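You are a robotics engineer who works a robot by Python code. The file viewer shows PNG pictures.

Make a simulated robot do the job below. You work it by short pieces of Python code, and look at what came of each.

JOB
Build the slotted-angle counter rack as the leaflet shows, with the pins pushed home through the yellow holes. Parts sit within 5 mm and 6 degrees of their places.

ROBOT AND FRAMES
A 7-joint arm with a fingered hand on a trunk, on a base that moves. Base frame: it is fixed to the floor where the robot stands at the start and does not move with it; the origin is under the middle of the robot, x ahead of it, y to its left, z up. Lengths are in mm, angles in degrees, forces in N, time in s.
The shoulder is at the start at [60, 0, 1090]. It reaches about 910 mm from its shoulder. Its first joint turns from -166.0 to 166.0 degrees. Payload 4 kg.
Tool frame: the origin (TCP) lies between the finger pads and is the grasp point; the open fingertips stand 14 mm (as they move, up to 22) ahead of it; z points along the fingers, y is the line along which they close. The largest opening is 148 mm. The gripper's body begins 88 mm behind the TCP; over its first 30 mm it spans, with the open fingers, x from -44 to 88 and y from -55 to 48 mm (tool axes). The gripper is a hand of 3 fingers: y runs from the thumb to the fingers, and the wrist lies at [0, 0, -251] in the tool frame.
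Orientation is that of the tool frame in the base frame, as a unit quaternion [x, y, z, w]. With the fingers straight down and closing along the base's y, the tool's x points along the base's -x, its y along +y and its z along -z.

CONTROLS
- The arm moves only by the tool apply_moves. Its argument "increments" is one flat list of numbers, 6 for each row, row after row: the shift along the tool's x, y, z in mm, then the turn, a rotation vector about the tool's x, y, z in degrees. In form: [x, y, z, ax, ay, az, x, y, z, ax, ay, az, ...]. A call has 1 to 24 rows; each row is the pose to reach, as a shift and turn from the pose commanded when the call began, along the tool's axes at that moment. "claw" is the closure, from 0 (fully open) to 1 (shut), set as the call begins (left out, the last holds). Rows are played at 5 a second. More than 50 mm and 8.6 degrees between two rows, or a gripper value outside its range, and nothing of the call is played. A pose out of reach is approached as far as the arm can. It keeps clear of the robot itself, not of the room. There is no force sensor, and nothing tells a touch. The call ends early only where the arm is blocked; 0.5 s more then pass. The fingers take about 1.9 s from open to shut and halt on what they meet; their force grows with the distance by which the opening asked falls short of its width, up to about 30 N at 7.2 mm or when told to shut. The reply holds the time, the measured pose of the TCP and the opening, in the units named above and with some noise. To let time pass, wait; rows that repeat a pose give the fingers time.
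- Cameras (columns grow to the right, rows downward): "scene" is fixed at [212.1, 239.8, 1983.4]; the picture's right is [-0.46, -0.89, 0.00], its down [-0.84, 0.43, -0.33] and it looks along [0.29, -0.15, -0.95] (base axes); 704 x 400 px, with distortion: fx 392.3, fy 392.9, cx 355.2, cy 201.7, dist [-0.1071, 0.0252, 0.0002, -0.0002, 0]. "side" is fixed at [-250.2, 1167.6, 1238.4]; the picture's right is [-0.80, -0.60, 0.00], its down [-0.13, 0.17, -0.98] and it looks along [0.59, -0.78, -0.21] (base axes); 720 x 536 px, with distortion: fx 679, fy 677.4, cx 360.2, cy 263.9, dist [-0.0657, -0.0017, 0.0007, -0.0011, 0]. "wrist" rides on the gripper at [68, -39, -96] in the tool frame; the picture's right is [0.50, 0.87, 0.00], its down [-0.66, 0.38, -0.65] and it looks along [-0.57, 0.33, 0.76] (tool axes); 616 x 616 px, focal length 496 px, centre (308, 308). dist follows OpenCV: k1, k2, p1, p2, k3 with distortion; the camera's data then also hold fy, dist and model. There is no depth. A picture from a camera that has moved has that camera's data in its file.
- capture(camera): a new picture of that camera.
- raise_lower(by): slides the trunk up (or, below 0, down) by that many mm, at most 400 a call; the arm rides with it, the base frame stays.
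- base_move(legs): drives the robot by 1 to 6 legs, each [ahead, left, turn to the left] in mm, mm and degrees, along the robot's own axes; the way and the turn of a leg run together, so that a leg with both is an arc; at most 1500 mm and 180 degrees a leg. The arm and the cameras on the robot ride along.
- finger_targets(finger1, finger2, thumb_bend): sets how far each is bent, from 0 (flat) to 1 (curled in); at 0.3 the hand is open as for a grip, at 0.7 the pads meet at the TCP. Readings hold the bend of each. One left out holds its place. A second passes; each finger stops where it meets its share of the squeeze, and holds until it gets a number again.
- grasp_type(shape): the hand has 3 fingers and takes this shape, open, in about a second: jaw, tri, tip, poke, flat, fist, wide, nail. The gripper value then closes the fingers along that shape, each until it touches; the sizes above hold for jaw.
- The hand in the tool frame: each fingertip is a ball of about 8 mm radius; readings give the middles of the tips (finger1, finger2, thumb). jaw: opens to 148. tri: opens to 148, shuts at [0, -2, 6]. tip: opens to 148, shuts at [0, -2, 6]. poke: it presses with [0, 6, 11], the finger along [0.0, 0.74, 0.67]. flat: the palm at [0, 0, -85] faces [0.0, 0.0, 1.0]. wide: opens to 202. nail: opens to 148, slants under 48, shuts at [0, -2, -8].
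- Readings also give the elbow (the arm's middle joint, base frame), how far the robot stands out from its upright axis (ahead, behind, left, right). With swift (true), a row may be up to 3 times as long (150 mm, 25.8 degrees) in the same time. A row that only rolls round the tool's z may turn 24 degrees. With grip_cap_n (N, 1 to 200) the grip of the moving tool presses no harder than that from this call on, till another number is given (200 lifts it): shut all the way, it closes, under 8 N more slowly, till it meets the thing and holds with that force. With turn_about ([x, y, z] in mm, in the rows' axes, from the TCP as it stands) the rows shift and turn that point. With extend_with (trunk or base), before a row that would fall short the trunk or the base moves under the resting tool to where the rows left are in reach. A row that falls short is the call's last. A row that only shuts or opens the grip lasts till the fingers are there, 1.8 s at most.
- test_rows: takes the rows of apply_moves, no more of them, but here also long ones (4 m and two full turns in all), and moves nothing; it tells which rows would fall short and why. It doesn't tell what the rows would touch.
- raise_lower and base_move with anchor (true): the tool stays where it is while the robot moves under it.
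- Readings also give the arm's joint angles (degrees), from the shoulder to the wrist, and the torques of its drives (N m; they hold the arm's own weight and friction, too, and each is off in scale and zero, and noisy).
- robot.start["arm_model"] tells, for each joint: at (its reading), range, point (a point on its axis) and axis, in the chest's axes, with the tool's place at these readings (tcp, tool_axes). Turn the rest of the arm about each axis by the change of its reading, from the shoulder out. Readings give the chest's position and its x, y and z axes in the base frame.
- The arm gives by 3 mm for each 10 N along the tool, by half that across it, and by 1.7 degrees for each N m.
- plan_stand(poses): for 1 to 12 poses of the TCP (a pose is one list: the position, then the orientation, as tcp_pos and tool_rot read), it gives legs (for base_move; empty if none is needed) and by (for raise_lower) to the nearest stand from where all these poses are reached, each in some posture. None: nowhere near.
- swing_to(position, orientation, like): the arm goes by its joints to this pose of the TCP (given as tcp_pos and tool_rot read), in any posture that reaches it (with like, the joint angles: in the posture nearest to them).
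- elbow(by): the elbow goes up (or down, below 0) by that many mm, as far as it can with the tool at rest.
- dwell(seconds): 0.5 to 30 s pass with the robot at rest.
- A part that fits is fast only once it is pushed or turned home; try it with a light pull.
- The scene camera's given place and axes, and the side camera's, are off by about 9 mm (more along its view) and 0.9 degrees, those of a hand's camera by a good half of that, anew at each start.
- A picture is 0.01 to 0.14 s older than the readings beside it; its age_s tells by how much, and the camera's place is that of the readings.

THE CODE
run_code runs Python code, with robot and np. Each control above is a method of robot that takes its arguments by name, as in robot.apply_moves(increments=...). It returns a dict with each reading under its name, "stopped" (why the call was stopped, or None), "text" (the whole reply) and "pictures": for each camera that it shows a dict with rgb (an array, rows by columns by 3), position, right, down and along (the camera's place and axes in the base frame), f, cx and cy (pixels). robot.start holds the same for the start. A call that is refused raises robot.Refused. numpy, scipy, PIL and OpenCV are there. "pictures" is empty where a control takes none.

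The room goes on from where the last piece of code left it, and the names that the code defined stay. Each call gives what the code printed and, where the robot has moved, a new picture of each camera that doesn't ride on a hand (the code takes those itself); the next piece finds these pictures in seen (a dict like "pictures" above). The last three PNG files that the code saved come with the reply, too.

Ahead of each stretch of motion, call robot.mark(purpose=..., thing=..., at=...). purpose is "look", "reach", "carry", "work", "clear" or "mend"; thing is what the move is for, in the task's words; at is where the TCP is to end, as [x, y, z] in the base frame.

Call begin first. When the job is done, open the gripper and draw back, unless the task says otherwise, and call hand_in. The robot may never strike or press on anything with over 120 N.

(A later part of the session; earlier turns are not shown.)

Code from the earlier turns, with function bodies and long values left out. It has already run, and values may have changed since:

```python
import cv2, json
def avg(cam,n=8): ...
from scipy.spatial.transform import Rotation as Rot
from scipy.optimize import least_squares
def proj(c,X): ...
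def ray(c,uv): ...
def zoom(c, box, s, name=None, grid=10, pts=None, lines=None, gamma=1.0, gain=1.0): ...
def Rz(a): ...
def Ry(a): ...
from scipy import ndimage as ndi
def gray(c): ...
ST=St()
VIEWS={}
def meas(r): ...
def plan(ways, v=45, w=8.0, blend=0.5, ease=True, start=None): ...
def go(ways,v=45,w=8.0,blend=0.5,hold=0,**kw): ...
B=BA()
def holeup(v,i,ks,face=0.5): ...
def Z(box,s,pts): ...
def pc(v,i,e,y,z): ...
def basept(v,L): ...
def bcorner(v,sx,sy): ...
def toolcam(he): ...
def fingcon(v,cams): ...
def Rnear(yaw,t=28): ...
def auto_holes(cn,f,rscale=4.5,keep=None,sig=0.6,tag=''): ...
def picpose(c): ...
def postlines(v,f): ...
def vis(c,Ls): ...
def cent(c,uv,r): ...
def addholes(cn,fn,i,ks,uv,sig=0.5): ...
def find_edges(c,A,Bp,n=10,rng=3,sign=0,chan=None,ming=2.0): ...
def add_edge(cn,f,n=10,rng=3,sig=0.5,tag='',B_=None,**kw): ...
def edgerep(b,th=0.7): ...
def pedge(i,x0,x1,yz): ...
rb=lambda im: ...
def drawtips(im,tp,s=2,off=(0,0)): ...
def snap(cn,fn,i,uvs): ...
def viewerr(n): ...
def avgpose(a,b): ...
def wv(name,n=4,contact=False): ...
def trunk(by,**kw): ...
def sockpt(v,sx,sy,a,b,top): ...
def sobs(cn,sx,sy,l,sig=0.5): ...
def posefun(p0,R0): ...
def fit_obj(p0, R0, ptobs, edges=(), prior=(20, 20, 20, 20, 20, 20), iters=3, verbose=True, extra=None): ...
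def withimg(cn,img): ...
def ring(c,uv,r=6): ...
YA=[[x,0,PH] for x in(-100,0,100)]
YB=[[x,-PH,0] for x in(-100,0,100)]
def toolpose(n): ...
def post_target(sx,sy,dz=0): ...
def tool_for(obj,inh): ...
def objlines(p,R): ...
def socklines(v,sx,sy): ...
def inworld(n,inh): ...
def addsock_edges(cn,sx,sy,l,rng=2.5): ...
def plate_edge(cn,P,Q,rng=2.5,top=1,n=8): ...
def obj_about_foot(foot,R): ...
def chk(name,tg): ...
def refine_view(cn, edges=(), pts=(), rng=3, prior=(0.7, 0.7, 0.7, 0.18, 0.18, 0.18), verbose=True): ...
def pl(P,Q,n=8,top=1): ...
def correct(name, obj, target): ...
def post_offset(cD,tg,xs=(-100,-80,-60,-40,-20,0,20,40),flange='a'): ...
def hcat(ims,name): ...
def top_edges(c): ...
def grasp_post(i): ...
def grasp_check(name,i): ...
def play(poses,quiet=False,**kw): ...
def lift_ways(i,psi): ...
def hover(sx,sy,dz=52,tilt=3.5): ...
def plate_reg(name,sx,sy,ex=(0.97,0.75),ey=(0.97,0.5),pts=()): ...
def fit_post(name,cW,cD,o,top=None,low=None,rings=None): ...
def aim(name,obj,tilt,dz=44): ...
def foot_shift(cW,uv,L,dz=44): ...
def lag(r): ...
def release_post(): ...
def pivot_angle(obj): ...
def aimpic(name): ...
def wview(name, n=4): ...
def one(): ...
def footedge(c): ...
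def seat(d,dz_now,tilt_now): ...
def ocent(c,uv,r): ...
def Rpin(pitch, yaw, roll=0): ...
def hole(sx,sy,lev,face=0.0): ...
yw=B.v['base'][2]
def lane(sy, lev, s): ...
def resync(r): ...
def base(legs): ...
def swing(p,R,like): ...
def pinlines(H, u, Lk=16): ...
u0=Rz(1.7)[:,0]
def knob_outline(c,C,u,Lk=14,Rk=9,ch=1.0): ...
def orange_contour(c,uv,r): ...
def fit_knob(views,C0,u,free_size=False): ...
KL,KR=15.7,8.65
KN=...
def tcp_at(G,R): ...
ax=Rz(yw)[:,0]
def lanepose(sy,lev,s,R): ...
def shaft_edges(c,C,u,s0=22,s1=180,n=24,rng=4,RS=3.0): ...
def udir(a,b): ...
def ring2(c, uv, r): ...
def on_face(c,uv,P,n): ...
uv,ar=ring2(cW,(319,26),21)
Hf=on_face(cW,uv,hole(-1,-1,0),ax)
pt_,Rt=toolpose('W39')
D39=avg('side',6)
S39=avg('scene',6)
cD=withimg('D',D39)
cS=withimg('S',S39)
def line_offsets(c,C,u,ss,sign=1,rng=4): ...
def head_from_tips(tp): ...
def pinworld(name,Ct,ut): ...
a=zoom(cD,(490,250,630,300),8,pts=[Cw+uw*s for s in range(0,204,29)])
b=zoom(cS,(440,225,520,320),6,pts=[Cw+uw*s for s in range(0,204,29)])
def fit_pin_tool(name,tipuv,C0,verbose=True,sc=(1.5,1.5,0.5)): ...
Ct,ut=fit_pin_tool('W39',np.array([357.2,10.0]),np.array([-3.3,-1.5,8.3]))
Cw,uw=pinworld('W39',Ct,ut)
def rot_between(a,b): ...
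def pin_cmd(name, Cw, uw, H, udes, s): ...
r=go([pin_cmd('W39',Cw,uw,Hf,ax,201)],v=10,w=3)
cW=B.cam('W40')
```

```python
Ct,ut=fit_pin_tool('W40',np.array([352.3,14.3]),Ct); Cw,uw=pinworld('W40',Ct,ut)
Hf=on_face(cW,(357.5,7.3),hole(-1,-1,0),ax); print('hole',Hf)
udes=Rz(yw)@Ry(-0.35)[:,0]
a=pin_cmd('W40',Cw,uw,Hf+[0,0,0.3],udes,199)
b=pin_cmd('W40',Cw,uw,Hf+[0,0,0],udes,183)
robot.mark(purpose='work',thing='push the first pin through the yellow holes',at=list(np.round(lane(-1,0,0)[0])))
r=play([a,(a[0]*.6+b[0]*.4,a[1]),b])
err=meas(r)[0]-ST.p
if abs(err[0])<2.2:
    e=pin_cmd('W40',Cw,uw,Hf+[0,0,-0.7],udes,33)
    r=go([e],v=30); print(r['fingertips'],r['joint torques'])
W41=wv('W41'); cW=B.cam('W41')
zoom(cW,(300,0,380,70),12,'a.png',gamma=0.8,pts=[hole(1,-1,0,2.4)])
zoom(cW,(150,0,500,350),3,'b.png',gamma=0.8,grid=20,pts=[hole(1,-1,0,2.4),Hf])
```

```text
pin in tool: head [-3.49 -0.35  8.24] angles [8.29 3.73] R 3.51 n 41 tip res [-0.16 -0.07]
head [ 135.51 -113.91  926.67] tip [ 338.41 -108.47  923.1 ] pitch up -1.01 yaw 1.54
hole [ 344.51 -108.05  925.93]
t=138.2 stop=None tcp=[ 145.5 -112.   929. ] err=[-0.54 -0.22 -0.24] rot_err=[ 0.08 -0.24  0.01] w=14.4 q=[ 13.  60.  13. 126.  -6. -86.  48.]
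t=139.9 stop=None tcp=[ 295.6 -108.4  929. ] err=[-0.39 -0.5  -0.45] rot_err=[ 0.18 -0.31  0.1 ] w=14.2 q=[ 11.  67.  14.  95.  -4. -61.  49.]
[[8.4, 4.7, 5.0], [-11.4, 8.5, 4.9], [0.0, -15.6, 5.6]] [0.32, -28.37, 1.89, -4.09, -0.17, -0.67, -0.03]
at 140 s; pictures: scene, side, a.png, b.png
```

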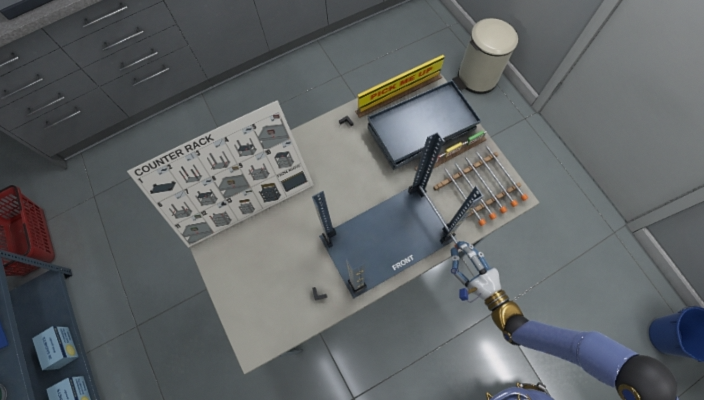

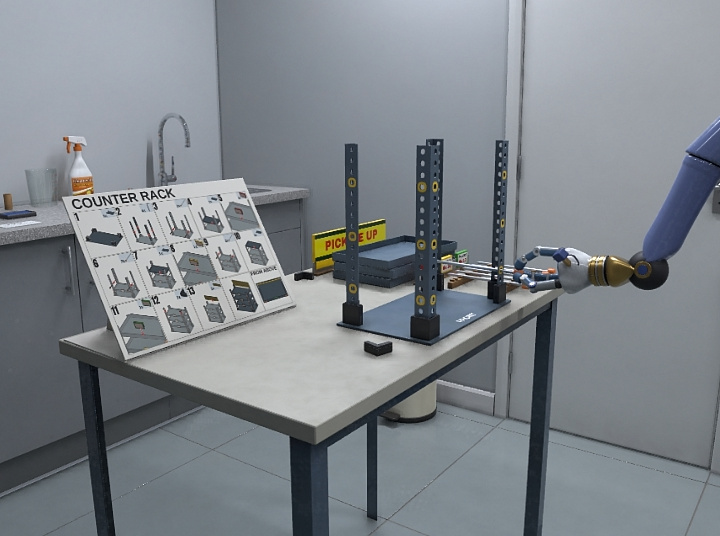

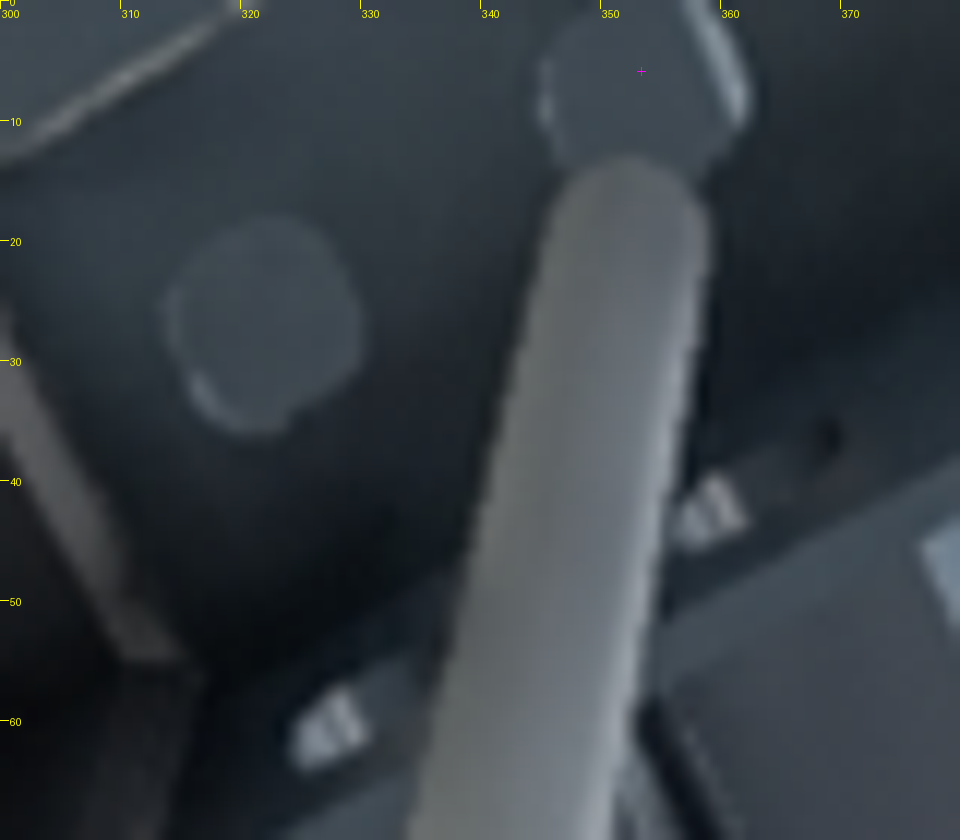

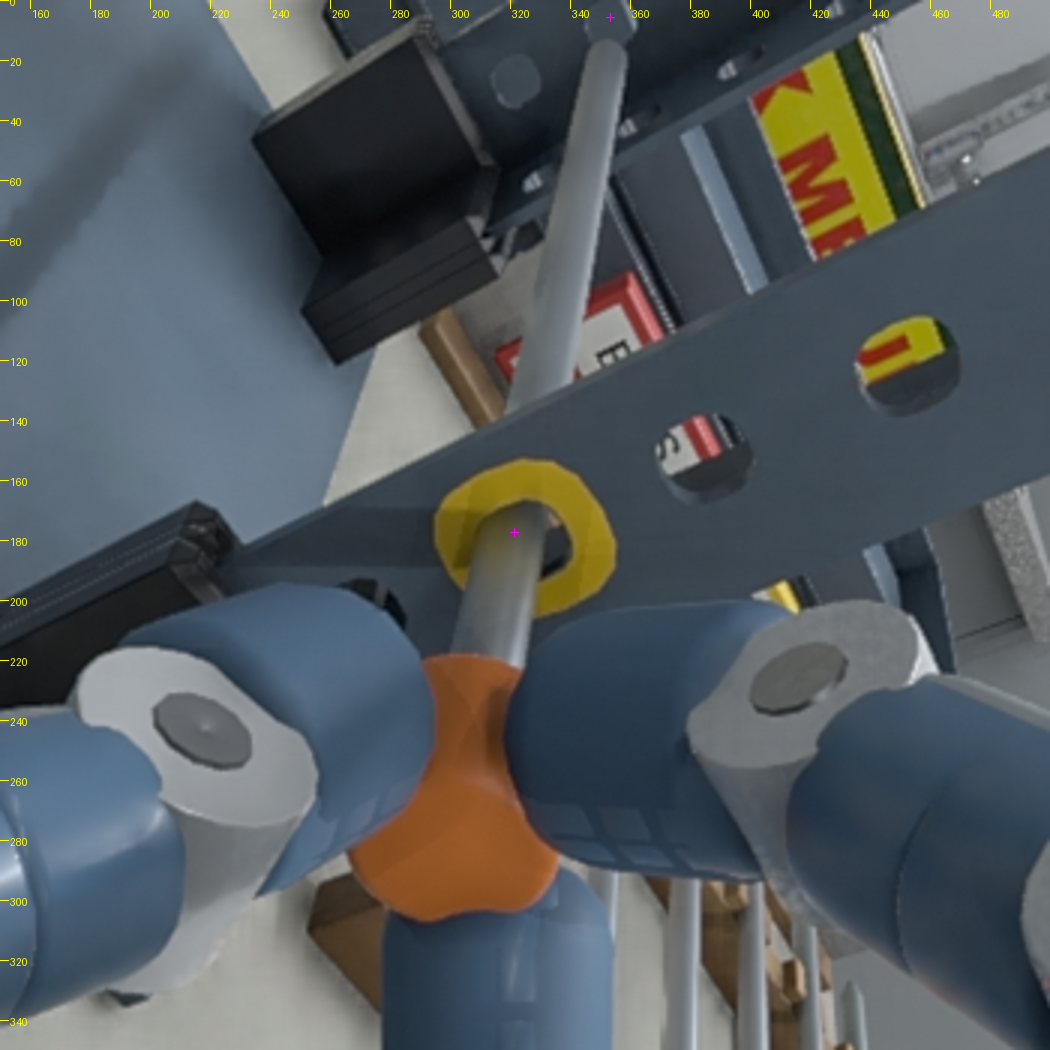

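```python
def pin_from_tip(name,tipuv,Ct):
    c=toolcam(B.v['he']); o=c['position']; _,v=ray(c,tipuv); w=o-Ct; b=w@v; t=-b+np.sqrt(b*b-(w@w-203**2)); return (o+v*t-Ct)/203
ut=pin_from_tip('W41',np.array([352.6,14.5]),Ct); Cw,uw=pinworld('W41',Ct,ut)
Hb=on_face(cW,(353.6,6.6),hole(1,-1,0,2.4),ax); Hf2=on_face(cW,(324.8,179),hole(-1,-1,0),ax)
def miss(Cw,uw,H): return Cw+uw*((H-Cw)@ax)/(uw@ax)-H
print('back',Hb,'miss',miss(Cw,uw,Hb),'front',Hf2,'miss',miss(Cw,uw,Hf2))
m=miss(Cw,uw,Hb)
if np.linalg.norm(m)<3.0:
    ud=(Hb-Hf2)/np.linalg.norm(Hb-Hf2)
    e=pin_cmd('W41',Cw,uw,Hf2+[0,0,-0.7],ud,24); f=pin_cmd('W41',Cw,uw,Hf2+[0,0,-0.7],ud,7)
    r=go([e,f],v=9,blend=0); print(r['fingertips'],r['joint torques'])
    W42=wv('W42'); cW=B.cam('W42')
    zoom(cW,(150,0,500,350),3,'b.png',gamma=0.7,grid=20)
```

```text
head [ 303.49 -109.51  924.85] tip [ 506.41 -104.46  927.  ] pitch up 0.61 yaw 1.43
back [ 522.27 -104.35  926.56] miss [-0.01  0.29  0.61] front [ 344.53 -108.92  926.58] miss [-0.01  0.44 -1.29]
t=141.1 stop=None tcp=[ 315.4 -108.1  929.5] err=[-6.69 -0.4  -1.06] rot_err=[-0.08 -0.07  0.1 ] w=14.7 q=[ 10.  68.  14.  90.  -4. -56.  49.]
[[8.4, 4.7, 5.0], [-11.4, 8.5, 4.9], [0.0, -15.6, 5.6]] [-0.84, -32.73, 2.76, -12.18, -0.54, -1.31, -0.03]
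settled after 2 captures 2.3
at 141 s; pictures: scene, side, b.png
```

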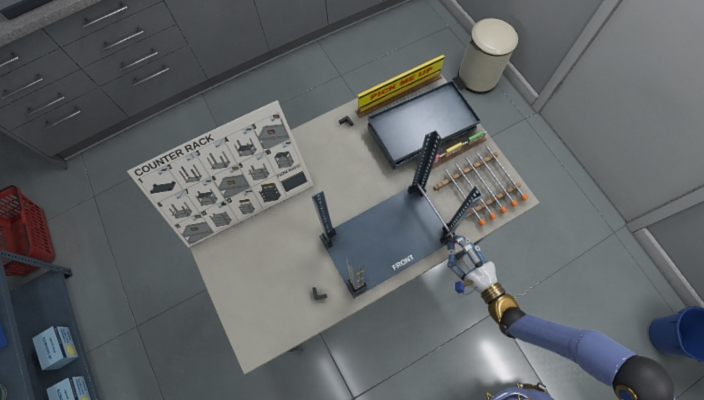

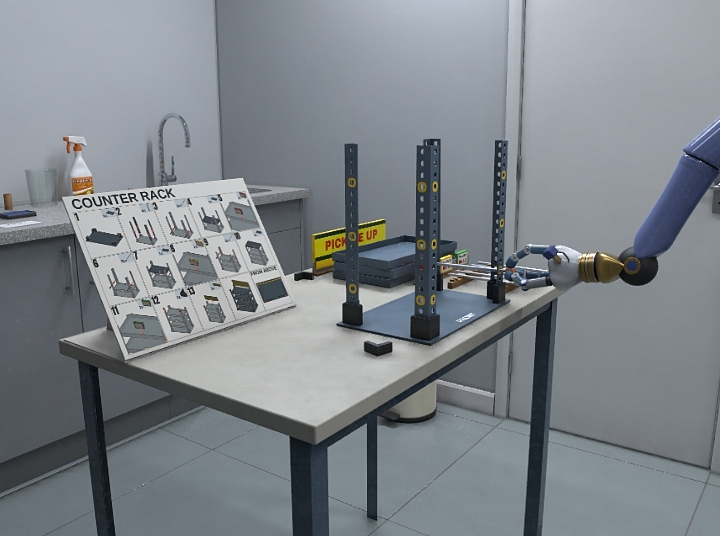

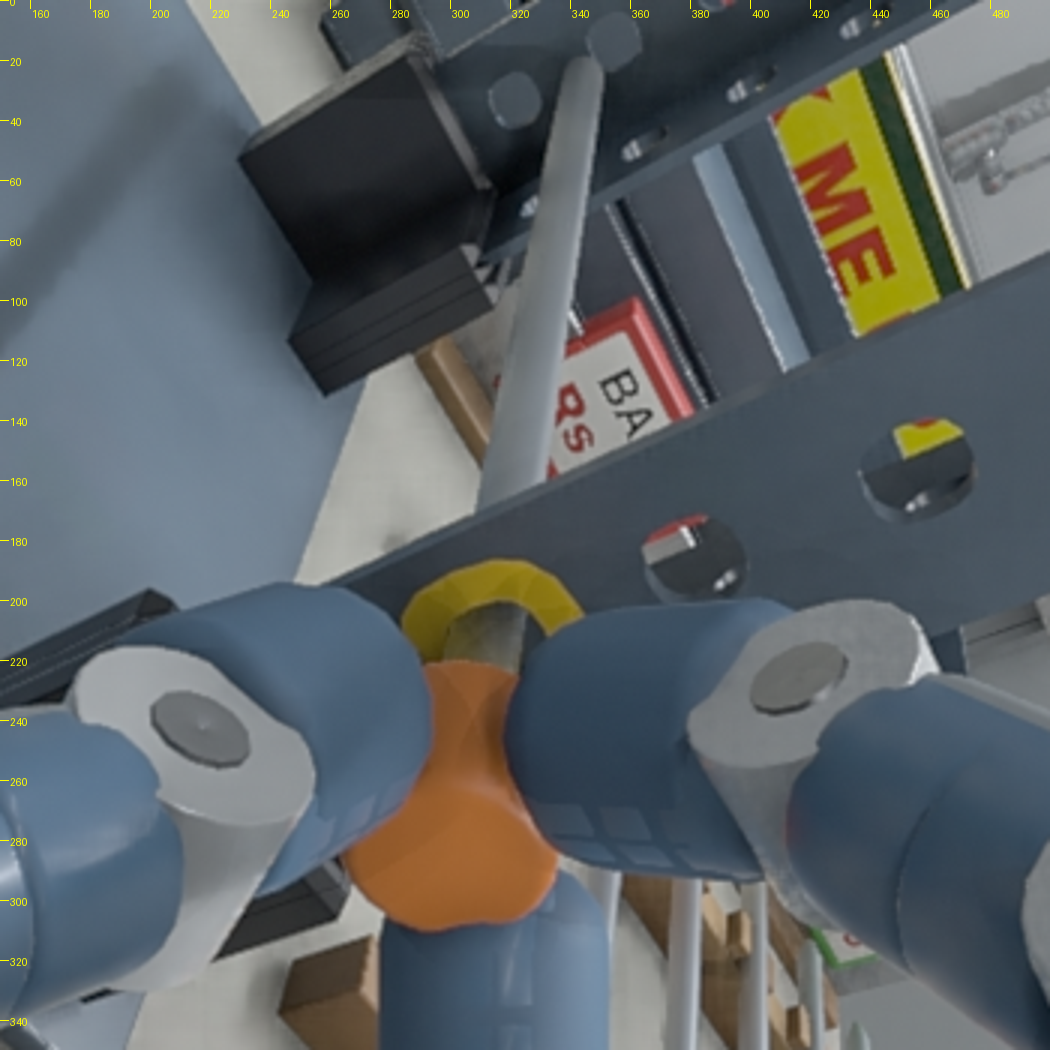

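```python
robot.mark(purpose='mend',thing='first pin: re-aim its tip at the back hole',at=[306,-108,928])
VIEWS['W42']['tcp']=VIEWS['W42']['rd']
ut2=pin_from_tip('W42',np.array([345.5,20.3]),Ct); Cw,uw=pinworld('W42',Ct,ut2)
def pin_cmd_inh(Ct,ut,H,udes,s,Rref,bias=np.zeros(3)):
    R=rot_between(Rref@ut,udes)@Rref; return H-udes*(s+8)-R@Ct+bias,R
pb,Rb=VIEWS['W41']['cmd']; pt_,Rt=toolpose('W41'); bias=pb-pt_; dR=Rb@Rt.T
ud=Rz(yw)@Ry(-0.5)[:,0]
p,R=pin_cmd_inh(Ct,ut2,Hf2+[0,0,-1.5],ud,24,Rt,bias); R=dR@R
r=go([(ST.p-ax*13,ST.R),(p,R)],v=7,w=1.2,blend=0); print(r['fingertips'])
W43=wv('W43'); cW=B.cam('W43')
zoom(cW,(300,0,380,70),12,'a.png',gamma=0.7,pts=[Hb])
```

```text
head [ 323.04 -109.46  925.03] tip [ 525.92 -104.75  920.11] pitch up -1.39 yaw 1.33
t=142.4 stop=None tcp=[ 304.5 -109.   928.4] err=[-0.45 -0.82 -0.84] rot_err=[ 0.18  0.13 -0.11] w=14.5 q=[ 10.  68.  14.  92.  -5. -61.  49.]
[[7.7, 5.2, 4.2], [-11.9, 7.5, 5.9], [0.0, -15.6, 5.6]]
at 142 s; pictures: scene, side, a.png
```

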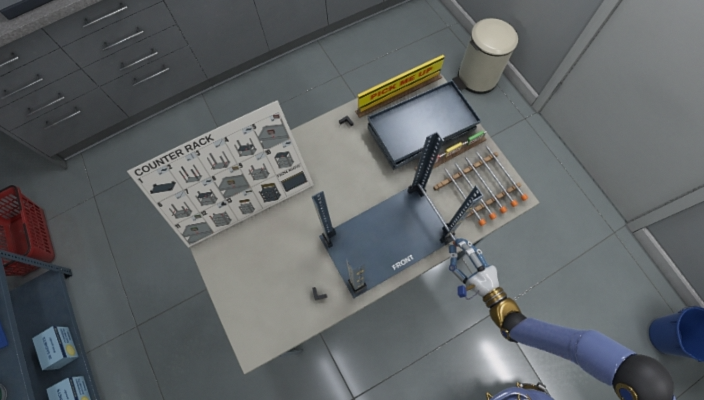

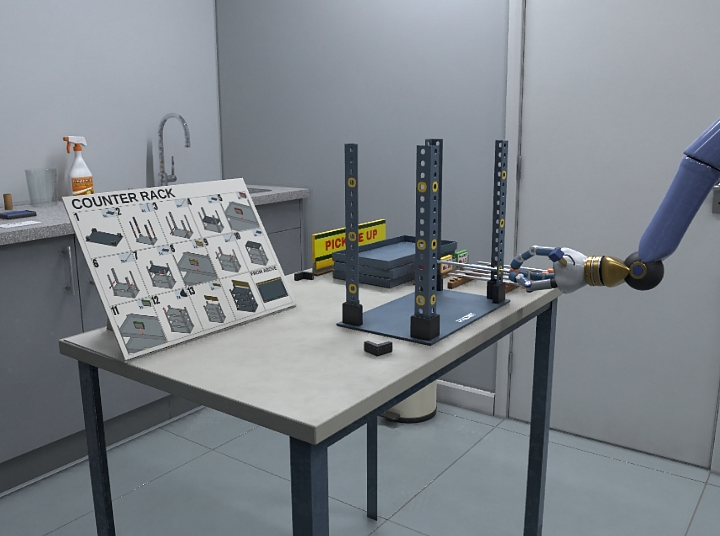

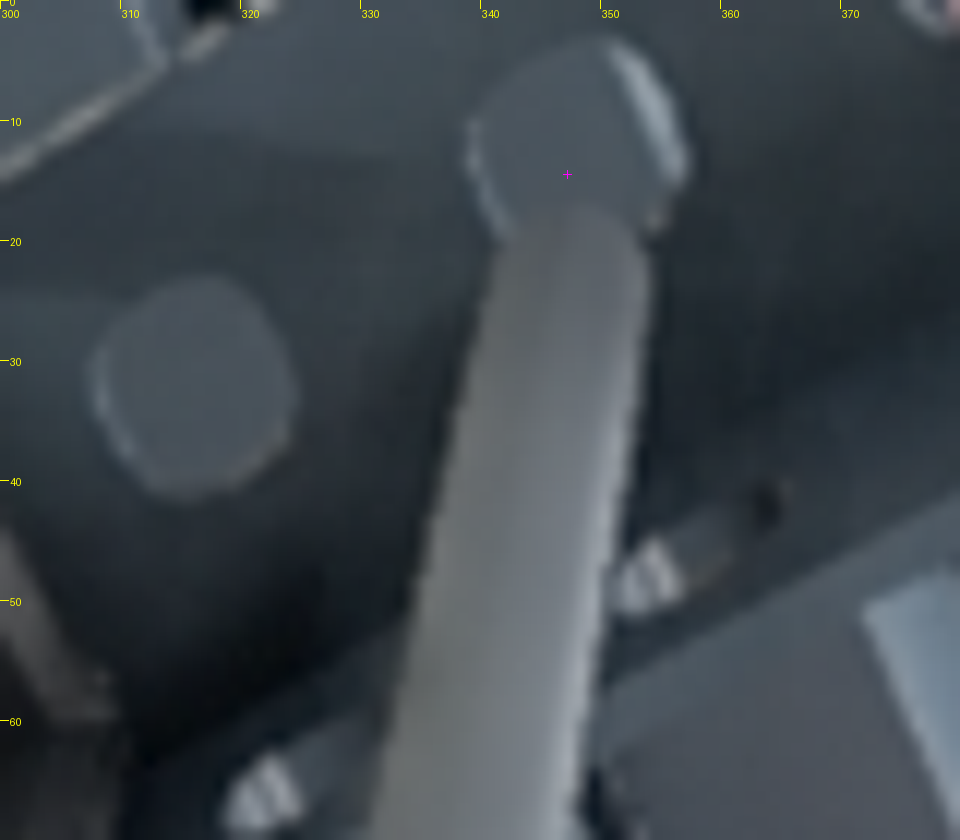

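```python
ut=pin_from_tip('W43',np.array([348,18.2]),Ct); Cw,uw=pinworld('W43',Ct,ut)
Hb=on_face(cW,(348.1,12),hole(1,-1,0,2.4),ax); print('miss',miss(Cw,uw,Hb))
robot.mark(purpose='work',thing='push the first pin home',at=[329,-108,929])
p0,R=ST.p.copy(),ST.R.copy()
r=play([(p0+ax*6+[0,0,-0.1],R),(p0+ax*13+[0,0,-0.15],R),(p0+ax*16+[0,0,-0.1],R)]); print(r['joint torques'])
if (meas(r)[0]-ST.p)@ax>-2.5:
    r=play([(p0+ax*21,R),(p0+ax*25,R),(p0+ax*27.5,R)]); print(r['joint torques'],r['fingertips'])
W44=wv('W44',contact=True); cW=B.cam('W44')
zoom(cW,(150,0,500,350),3,'b.png',gamma=0.7,grid=20)
D=avg('side',6);S=avg('scene',6)
hcat([zoom(D,(470,240,560,310),9,gamma=0.7),zoom(S,(405,170,475,260),7,gamma=0.7)],'a.png')
```

```text
head [ 312.49 -109.93  924.57] tip [ 515.41 -104.79  927.2 ] pitch up 0.74 yaw 1.45
miss [ 0.03 -1.14 -0.22]
t=143.4 stop=None tcp=[ 321.5 -107.2  929.5] err=[0.55 0.56 0.36] rot_err=[ 0.15  0.02 -0.25] w=14.2 q=[ 10.  69.  14.  88.  -4. -58.  49.]
[-0.38, -29.95, 2.45, -5.25, -0.47, -0.88, -0.05]
t=144.5 stop=None tcp=[ 330.9 -107.6  929. ] err=[-1.54 -0.14 -0.24] rot_err=[ 0.17  0.09 -0.27] w=14.1 q=[ 10.  70.  14.  85.  -4. -56.  49.]
[-0.17, -29.5, 2.11, -6.56, -0.24, -0.65, -0.05] [[8.1, 5.2, 4.5], [-11.9, 7.5, 5.9], [0.0, -15.6, 5.6]]
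settled after 6 captures 3.0
at 144 s; pictures: scene, side, b.png, a.png
```

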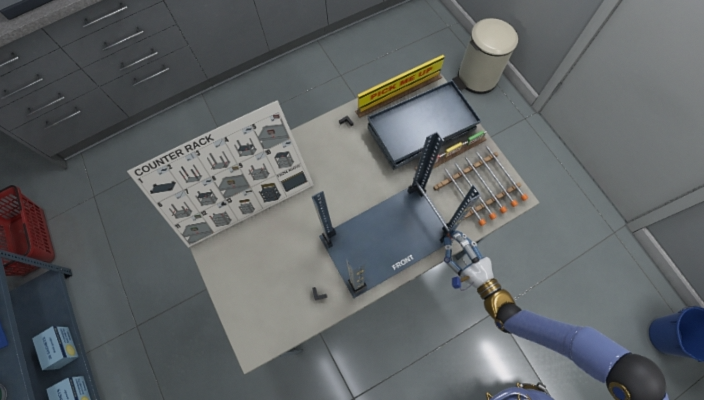

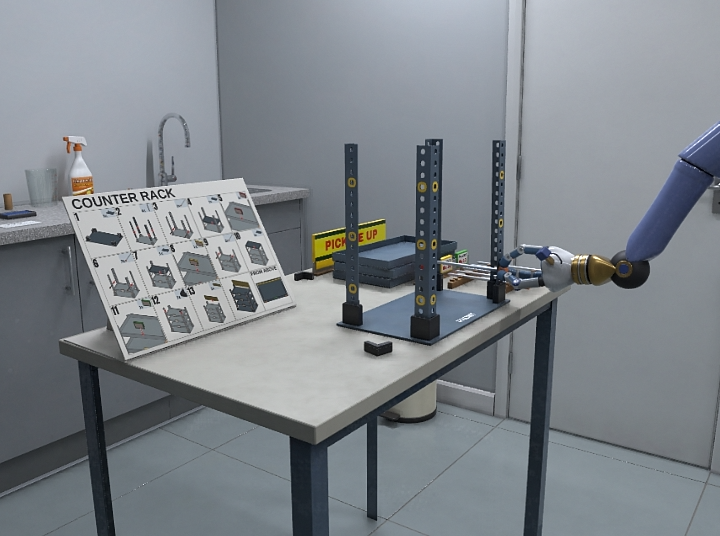

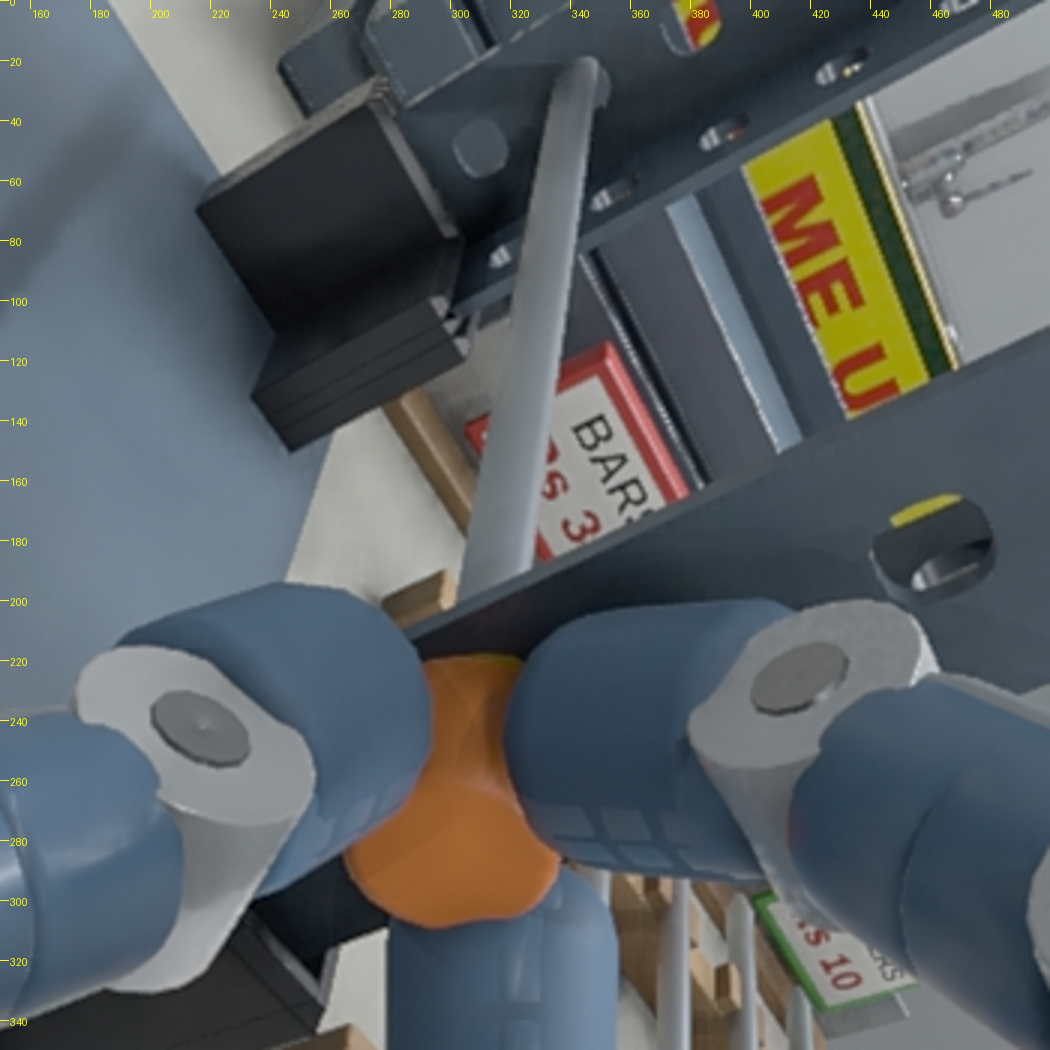

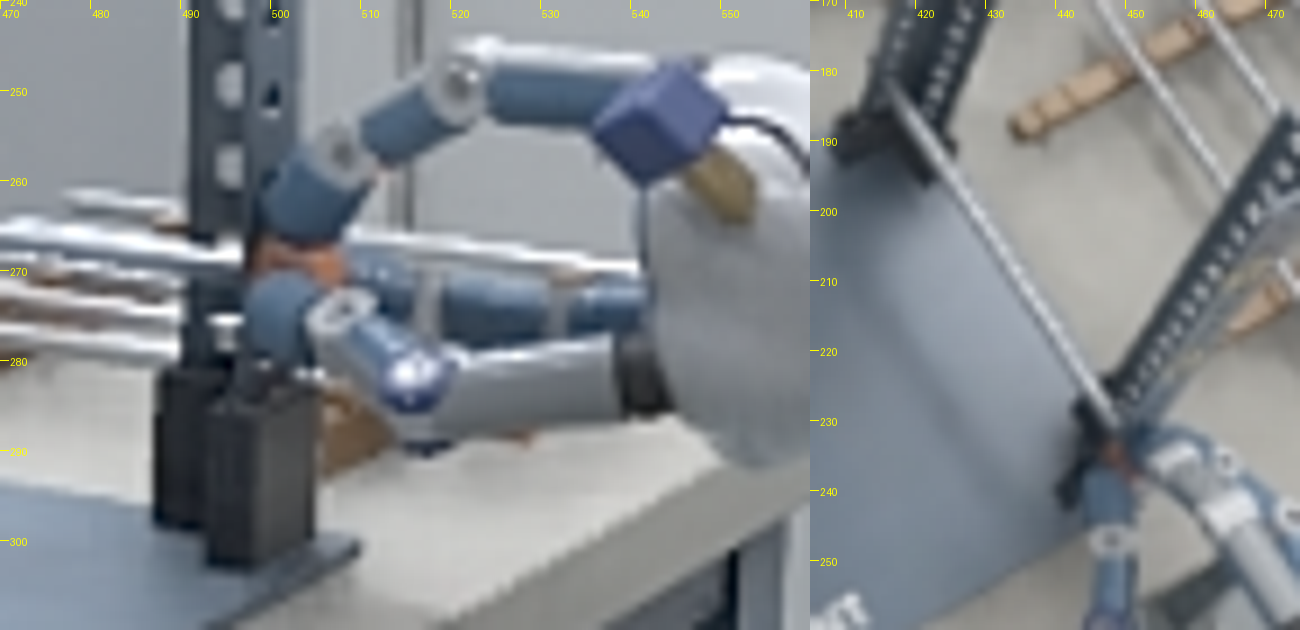

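```python
r=play([(p0+ax*30,R),(p0+ax*31.5,R)]); print(r['joint torques'])
W45=wv('W45',contact=True)
r=play([(p0+ax*25,R),(p0+ax*21,R),(p0+ax*19.5,R)]); print(r['joint torques'])
W46=wv('W46',contact=True)
hcat([zoom(VIEWS[n],(240,150,480,320),3.3,gamma=0.7,grid=20) for n in('W45','W46')],'a.png')
D=avg('side',6); cD=withimg('D',D)
def post_state(cD):
    for sk,Y in [((-1,-1),YA),((-1,1),YA),((1,1),YB)]:
        t=post_target(*sk); P=proj(cD,t[0]+np.array(Y)@t[1].T)
        print(sk,np.round([ring(cD,p,6)-p for p in P[:2]],2).tolist())
    print('BR',post_offset(cD,post_target(1,-1),xs=(-160,)) )
post_state(cD)
```

```text
t=145.1 stop=None tcp=[ 331.  -107.6  930.3] err=[-5.44 -0.24  1.06] rot_err=[ 0.16  0.22 -0.13] w=14.8 q=[ 10.  70.  14.  85.  -4. -56.  49.]
[0.46, -31.69, 2.25, -10.55, -0.23, -1.0, 0.0]
t=146.2 stop=None tcp=[ 324.9 -107.8  929.3] err=[ 0.45 -0.13  0.06] rot_err=[ 0.08  0.04 -0.16] w=13.9 q=[ 10.  69.  14.  87.  -4. -57.  49.]
[-0.56, -28.96, 2.39, -4.43, -0.32, -0.79, -0.09]
settled after 4 captures 2.8
(-1, -1) [[-0.39, -0.1], [-0.63, -0.04]]
(-1, 1) [[-0.31, 0.17], [-0.28, 0.12]]
(1, 1) [[-0.05, 0.14], [0.03, 0.15]]
BR [[-0.63  0.07]]
at 146 s; pictures: scene, side, a.png
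```

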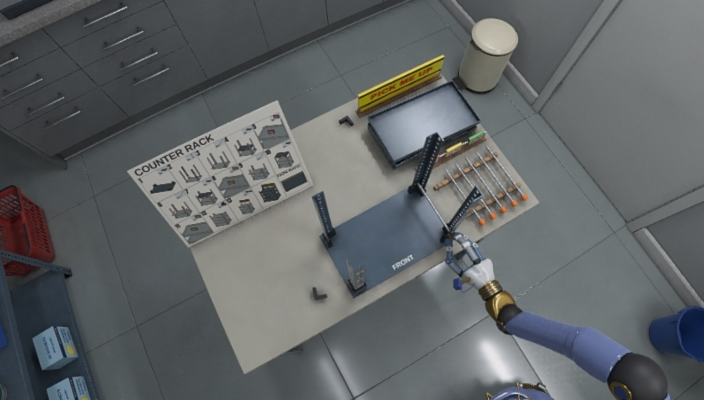

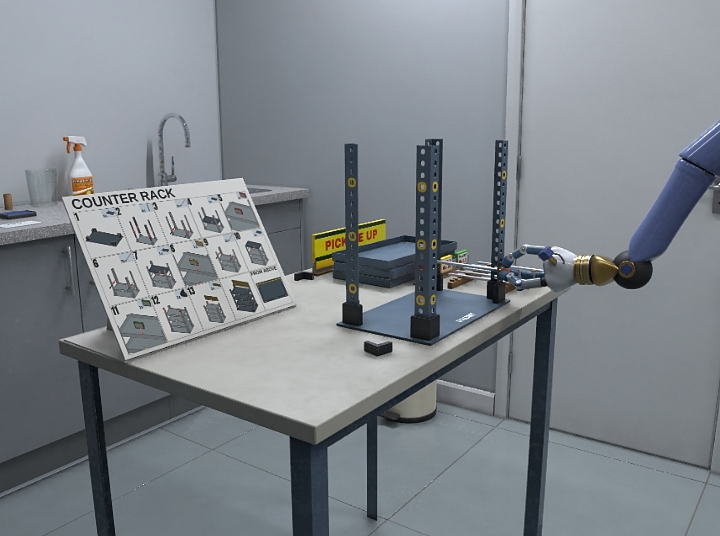

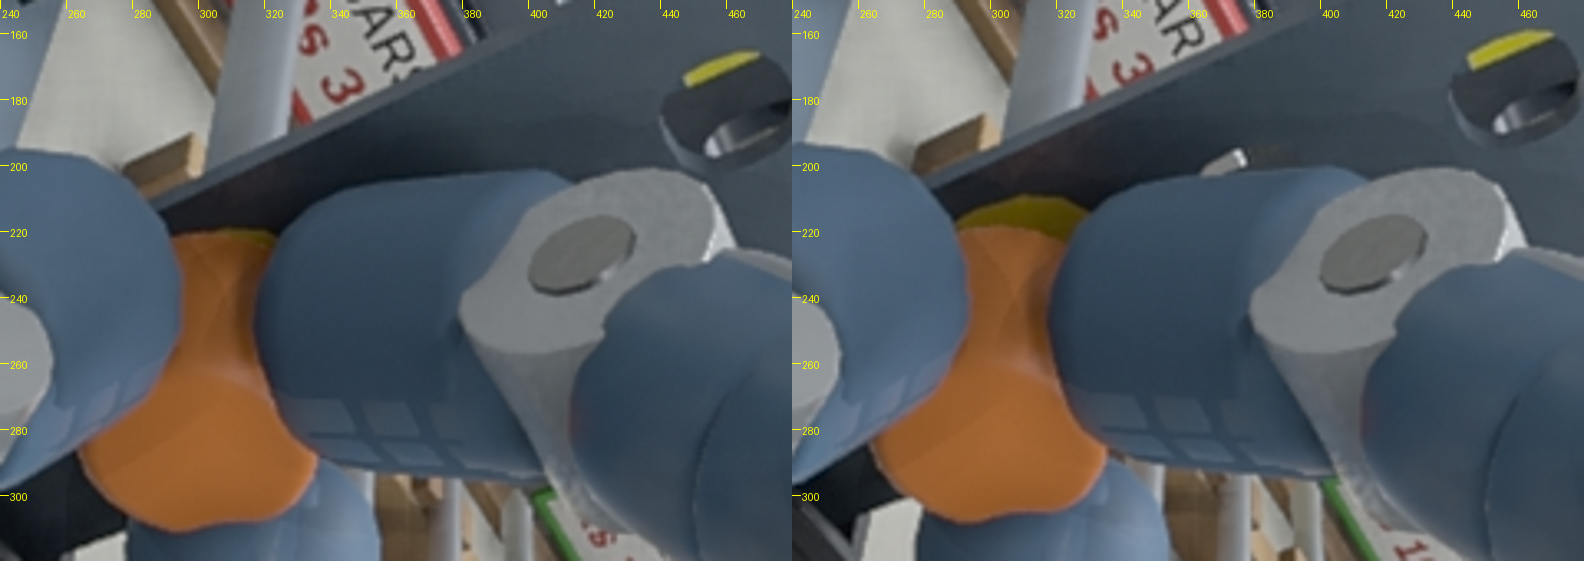

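```python
r=play([(p0+ax*24,R),(p0+ax*26.5,R)])
robot.mark(purpose='clear',thing='first pin',at=list(np.round(ST.p-ax*45)))
r=play([(p0+ax*25.5,R)]*3,claw=0.84); print(r['fingertips'])
def pin_pick_pose(i):
    Rp=Rpin(16,1.7); G=KN[i]-u0*1.0+[-0.4,0.2,0.7]; return tcp_at(G,Rp),Rp
pp,Rp=pin_pick_pose(1)
robot.mark(purpose='reach',thing='second pin',at=list(np.round(pp)))
pre=pp-Rp[:,2]*32+[0,0,2]
r=go([(ST.p-ax*45+[0,0,3],R),(ST.p-ax*60+[0,-30,0],R),(pre-Rp[:,2]*25,Rp),(pre,Rp)],v=30,blend=0.35); print(r['fingertips'])
def knob_check(name,i):
    W=wv(name); c=B.cam(name); uv=proj(c,KN[i])[0]
    x,e=fit_knob([(c,uv,50)],KN[i],u0) if False else (None,None)
    P=orange_contour(c,uv,52); 
    def res(d):
        X=KN[i]+d[0]*np.array(c['right'])+d[1]*np.array(c['down']); h=knob_outline(c,X,u0,KL,KR)
        return np.array([cv2.pointPolygonTest(h,(float(p[0]),float(p[1])),True) for p in P])
    r=least_squares(res,[0,0],loss='cauchy',f_scale=0.7,jac=lambda x:np.array([(res(x+e)-res(x-e))/0.2 for e in np.eye(2)*0.1]).T)
    d=r.x[0]*np.array(c['right'])+r.x[1]*np.array(c['down']); pt_,Rt=toolpose(name); d=d-(pt_-ST.p)
    print('head offset for the command',d,'median res',np.median(np.abs(r.fun)).round(2))
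    return c,d
c,d=knob_check('W47',1)
im=zoom(c,(150,60,450,360),2.5,None,grid=40,gamma=0.8,lines=pinlines(KN[1]+u0*8,u0)); im.save('a.png')
D=avg('side',6);S=avg('scene',6)
hcat([zoom(D,(470,240,560,310),9,gamma=0.7),zoom(withimg('S',S),(405,170,475,260),7,gamma=0.7,pts=[bcorner(B.v,-1,-1)[0]])],'b.png')
```

```text
t=147.0 stop=None tcp=[ 329.4 -107.1  929. ] err=[-2.04  0.39 -0.24] rot_err=[ 0.08  0.04 -0.16] w=14.3 q=[ 10.  70.  14.  86.  -5. -56.  49.]
t=148.1 stop=None tcp=[ 330.7 -108.1  928.3] err=[ 0.26 -0.58 -0.94] rot_err=[ 0.08  0.04 -0.16] w=22.2 q=[ 10.  70.  14.  86.  -5. -56.  49.]
[[12.3, 6.8, 5.1], [-15.9, 10.4, 6.1], [0.1, -18.8, 5.6]]
t=150.2 stop=None tcp=[ 297.3 -228.4  885.4] err=[-1.29  0.51  0.93] rot_err=[-0.17 -0.17 -0.1 ] w=23.6 q=[ 21.  70.   8.  87. -22. -50.  61.]
[[16.7, 9.6, 6.0], [-17.0, 10.9, 5.7], [-0.1, -19.4, 6.2]]
settled after 3 captures 2.7
head offset for the command [-0.34 -1.19 -0.7 ] median res 0.36
at 150 s; pictures: scene, side, a.png, b.png
```

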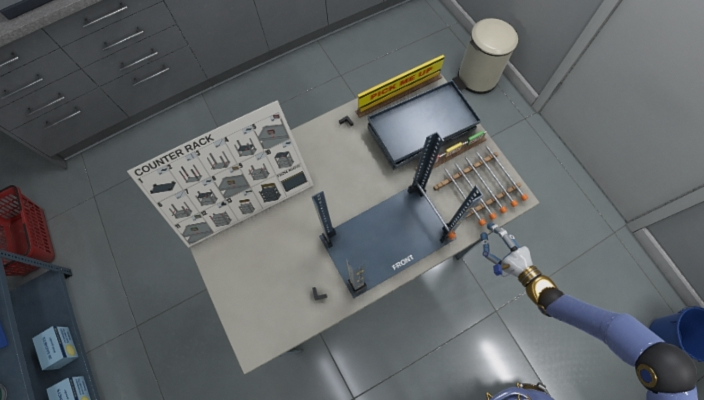

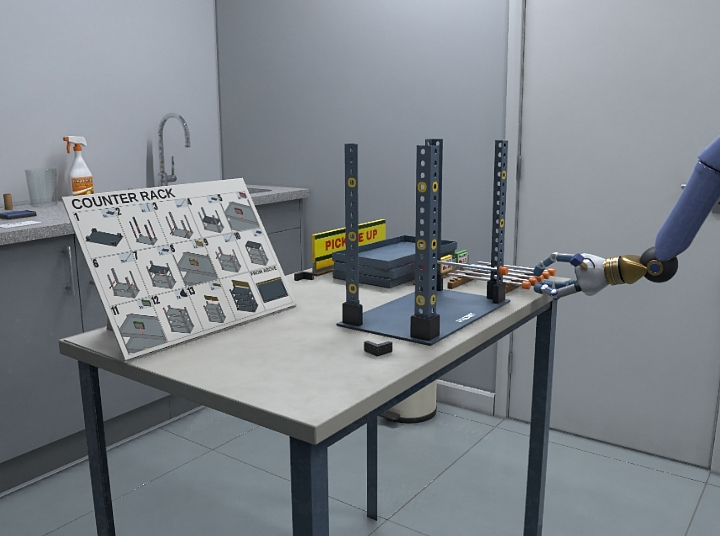

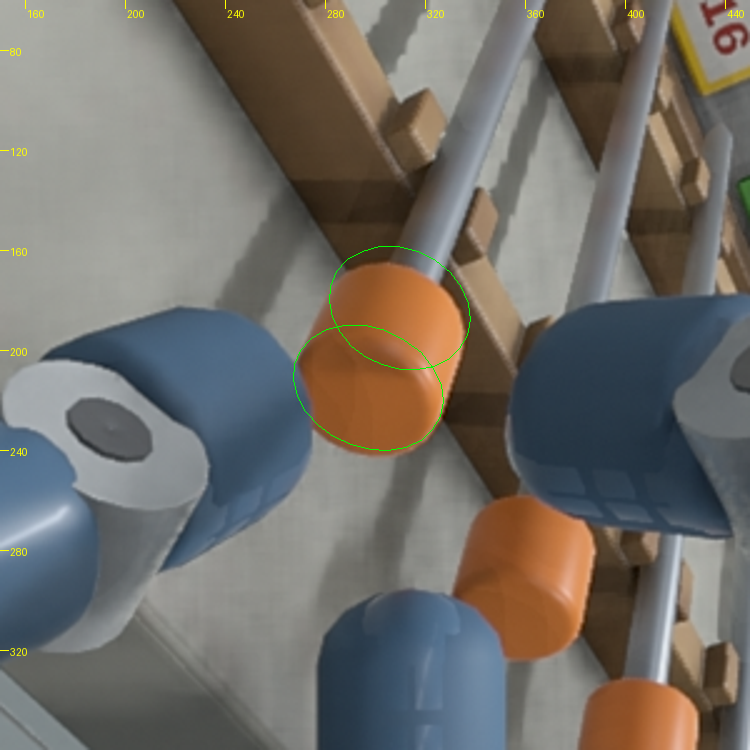

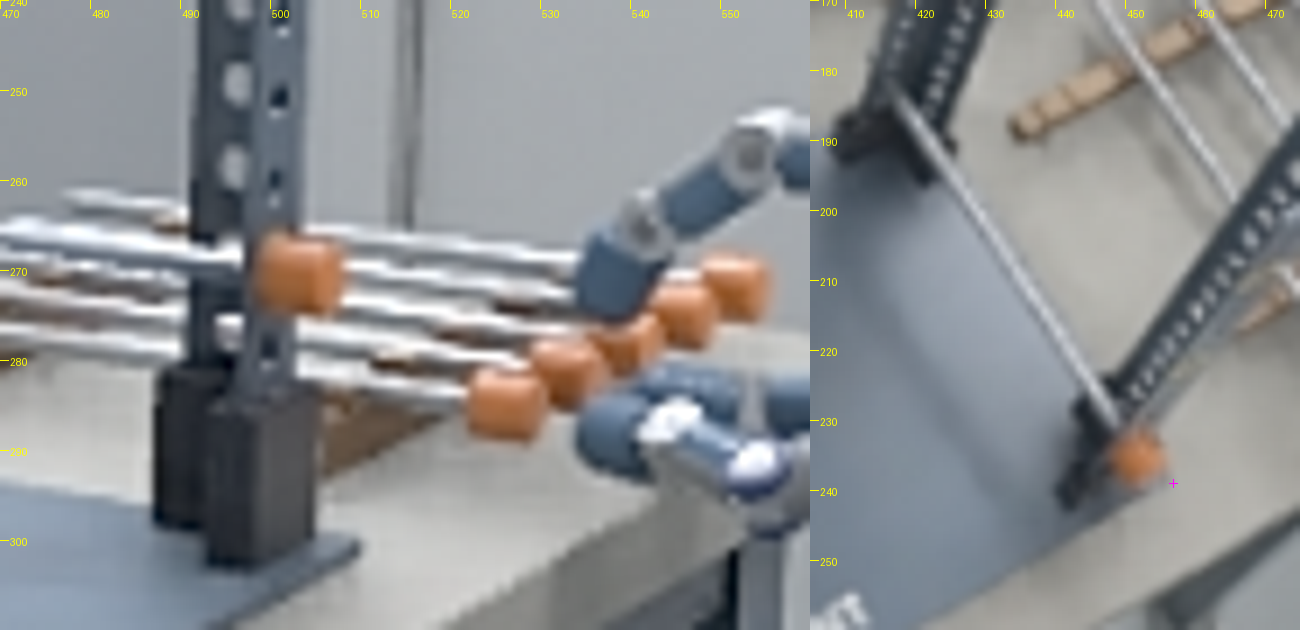

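```python
def pick_pin(i,d,sy,lev,nm):
    pp,Rp=pin_pick_pose(i); pp=pp+d*0.8
    r=go([(pp,Rp)],v=13)
    r=play([(pp,Rp)],claw=1.0); print(r['fingertips'])
    robot.mark(purpose='carry',thing=nm,at=list(np.round(lane(sy,lev,0)[0])))
    G=pp+Rp[:,2]*6; R2=Rpin(9,yw); zt_=hole(-1,sy,lev)[2]
    return [(tcp_at(G+[0,0,10],Rpin(13,1.7)),Rpin(13,1.7)),(tcp_at(G+[-15,0,45],R2),R2),(np.array([135,max(G[1],-300)+15,G[2]+0.7*(zt_-G[2])+15]),R2)]
ways=pick_pin(1,d,1,0,'second pin to the lowest yellow holes on the left')
ways+=[(np.array([105,-100,935.]),Rpin(9,yw)),lanepose(1,0,208,Rpin(8,yw))]
ps=plan(ways,v=40,w=4,blend=0.4); print(len(ps)); print(np.round([p for p,R in ps]))
r=play(ps); print(r['fingertips'])
W48=wv('W48'); cW=B.cam('W48')
zoom(cW,(290,0,400,90),10,'a.png',gamma=0.8,pts=[hole(-1,1,0)])
```

```text
t=151.3 stop=None tcp=[ 328.6 -228.   873.1] err=[-0.46  0.95  0.  ] rot_err=[-0.17 -0.17 -0.1 ] w=23.6 q=[ 20.  74.   9.  77. -23. -45.  63.]
t=152.2 stop=None tcp=[ 328.2 -228.1  873.5] err=[-0.86  0.85  0.4 ] rot_err=[ 0.05 -0.17  0.21] w=15.7 q=[ 20.  74.   9.  77. -22. -45.  63.]
[[10.4, 6.9, 5.8], [-14.0, 7.7, 5.5], [0.5, -17.2, 6.2]]
17
[[ 328. -229.  881.]
 [ 315. -229.  908.]
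 [ 279. -226.  919.]
 [ 240. -223.  921.]
 [ 201. -219.  922.]
 [ 162. -216.  924.]
 [ 131. -195.  927.]
 [ 120. -158.  930.]
 [ 110. -120.  933.]
 [ 106.  -81.  934.]
 [ 107.  -42.  933.]
 [ 108.   -2.  932.]
 [ 110.   37.  931.]
 [ 111.   76.  930.]
 [ 112.  115.  929.]
 [ 114.  155.  928.]
 [ 114.  174.  927.]]
t=156.1 stop=None tcp=[111.9 174.3 926.7] err=[-2.28 -0.01 -0.75] rot_err=[-0.06  0.31  0.07] w=16.1 q=[-12.  72.  38. 110.  24. -94.  27.]
[[8.0, 4.6, 3.7], [-12.2, 7.6, 5.3], [0.2, -14.7, 5.4]]
settled after 2 captures 3.0
at 156 s; pictures: scene, side, a.png
```

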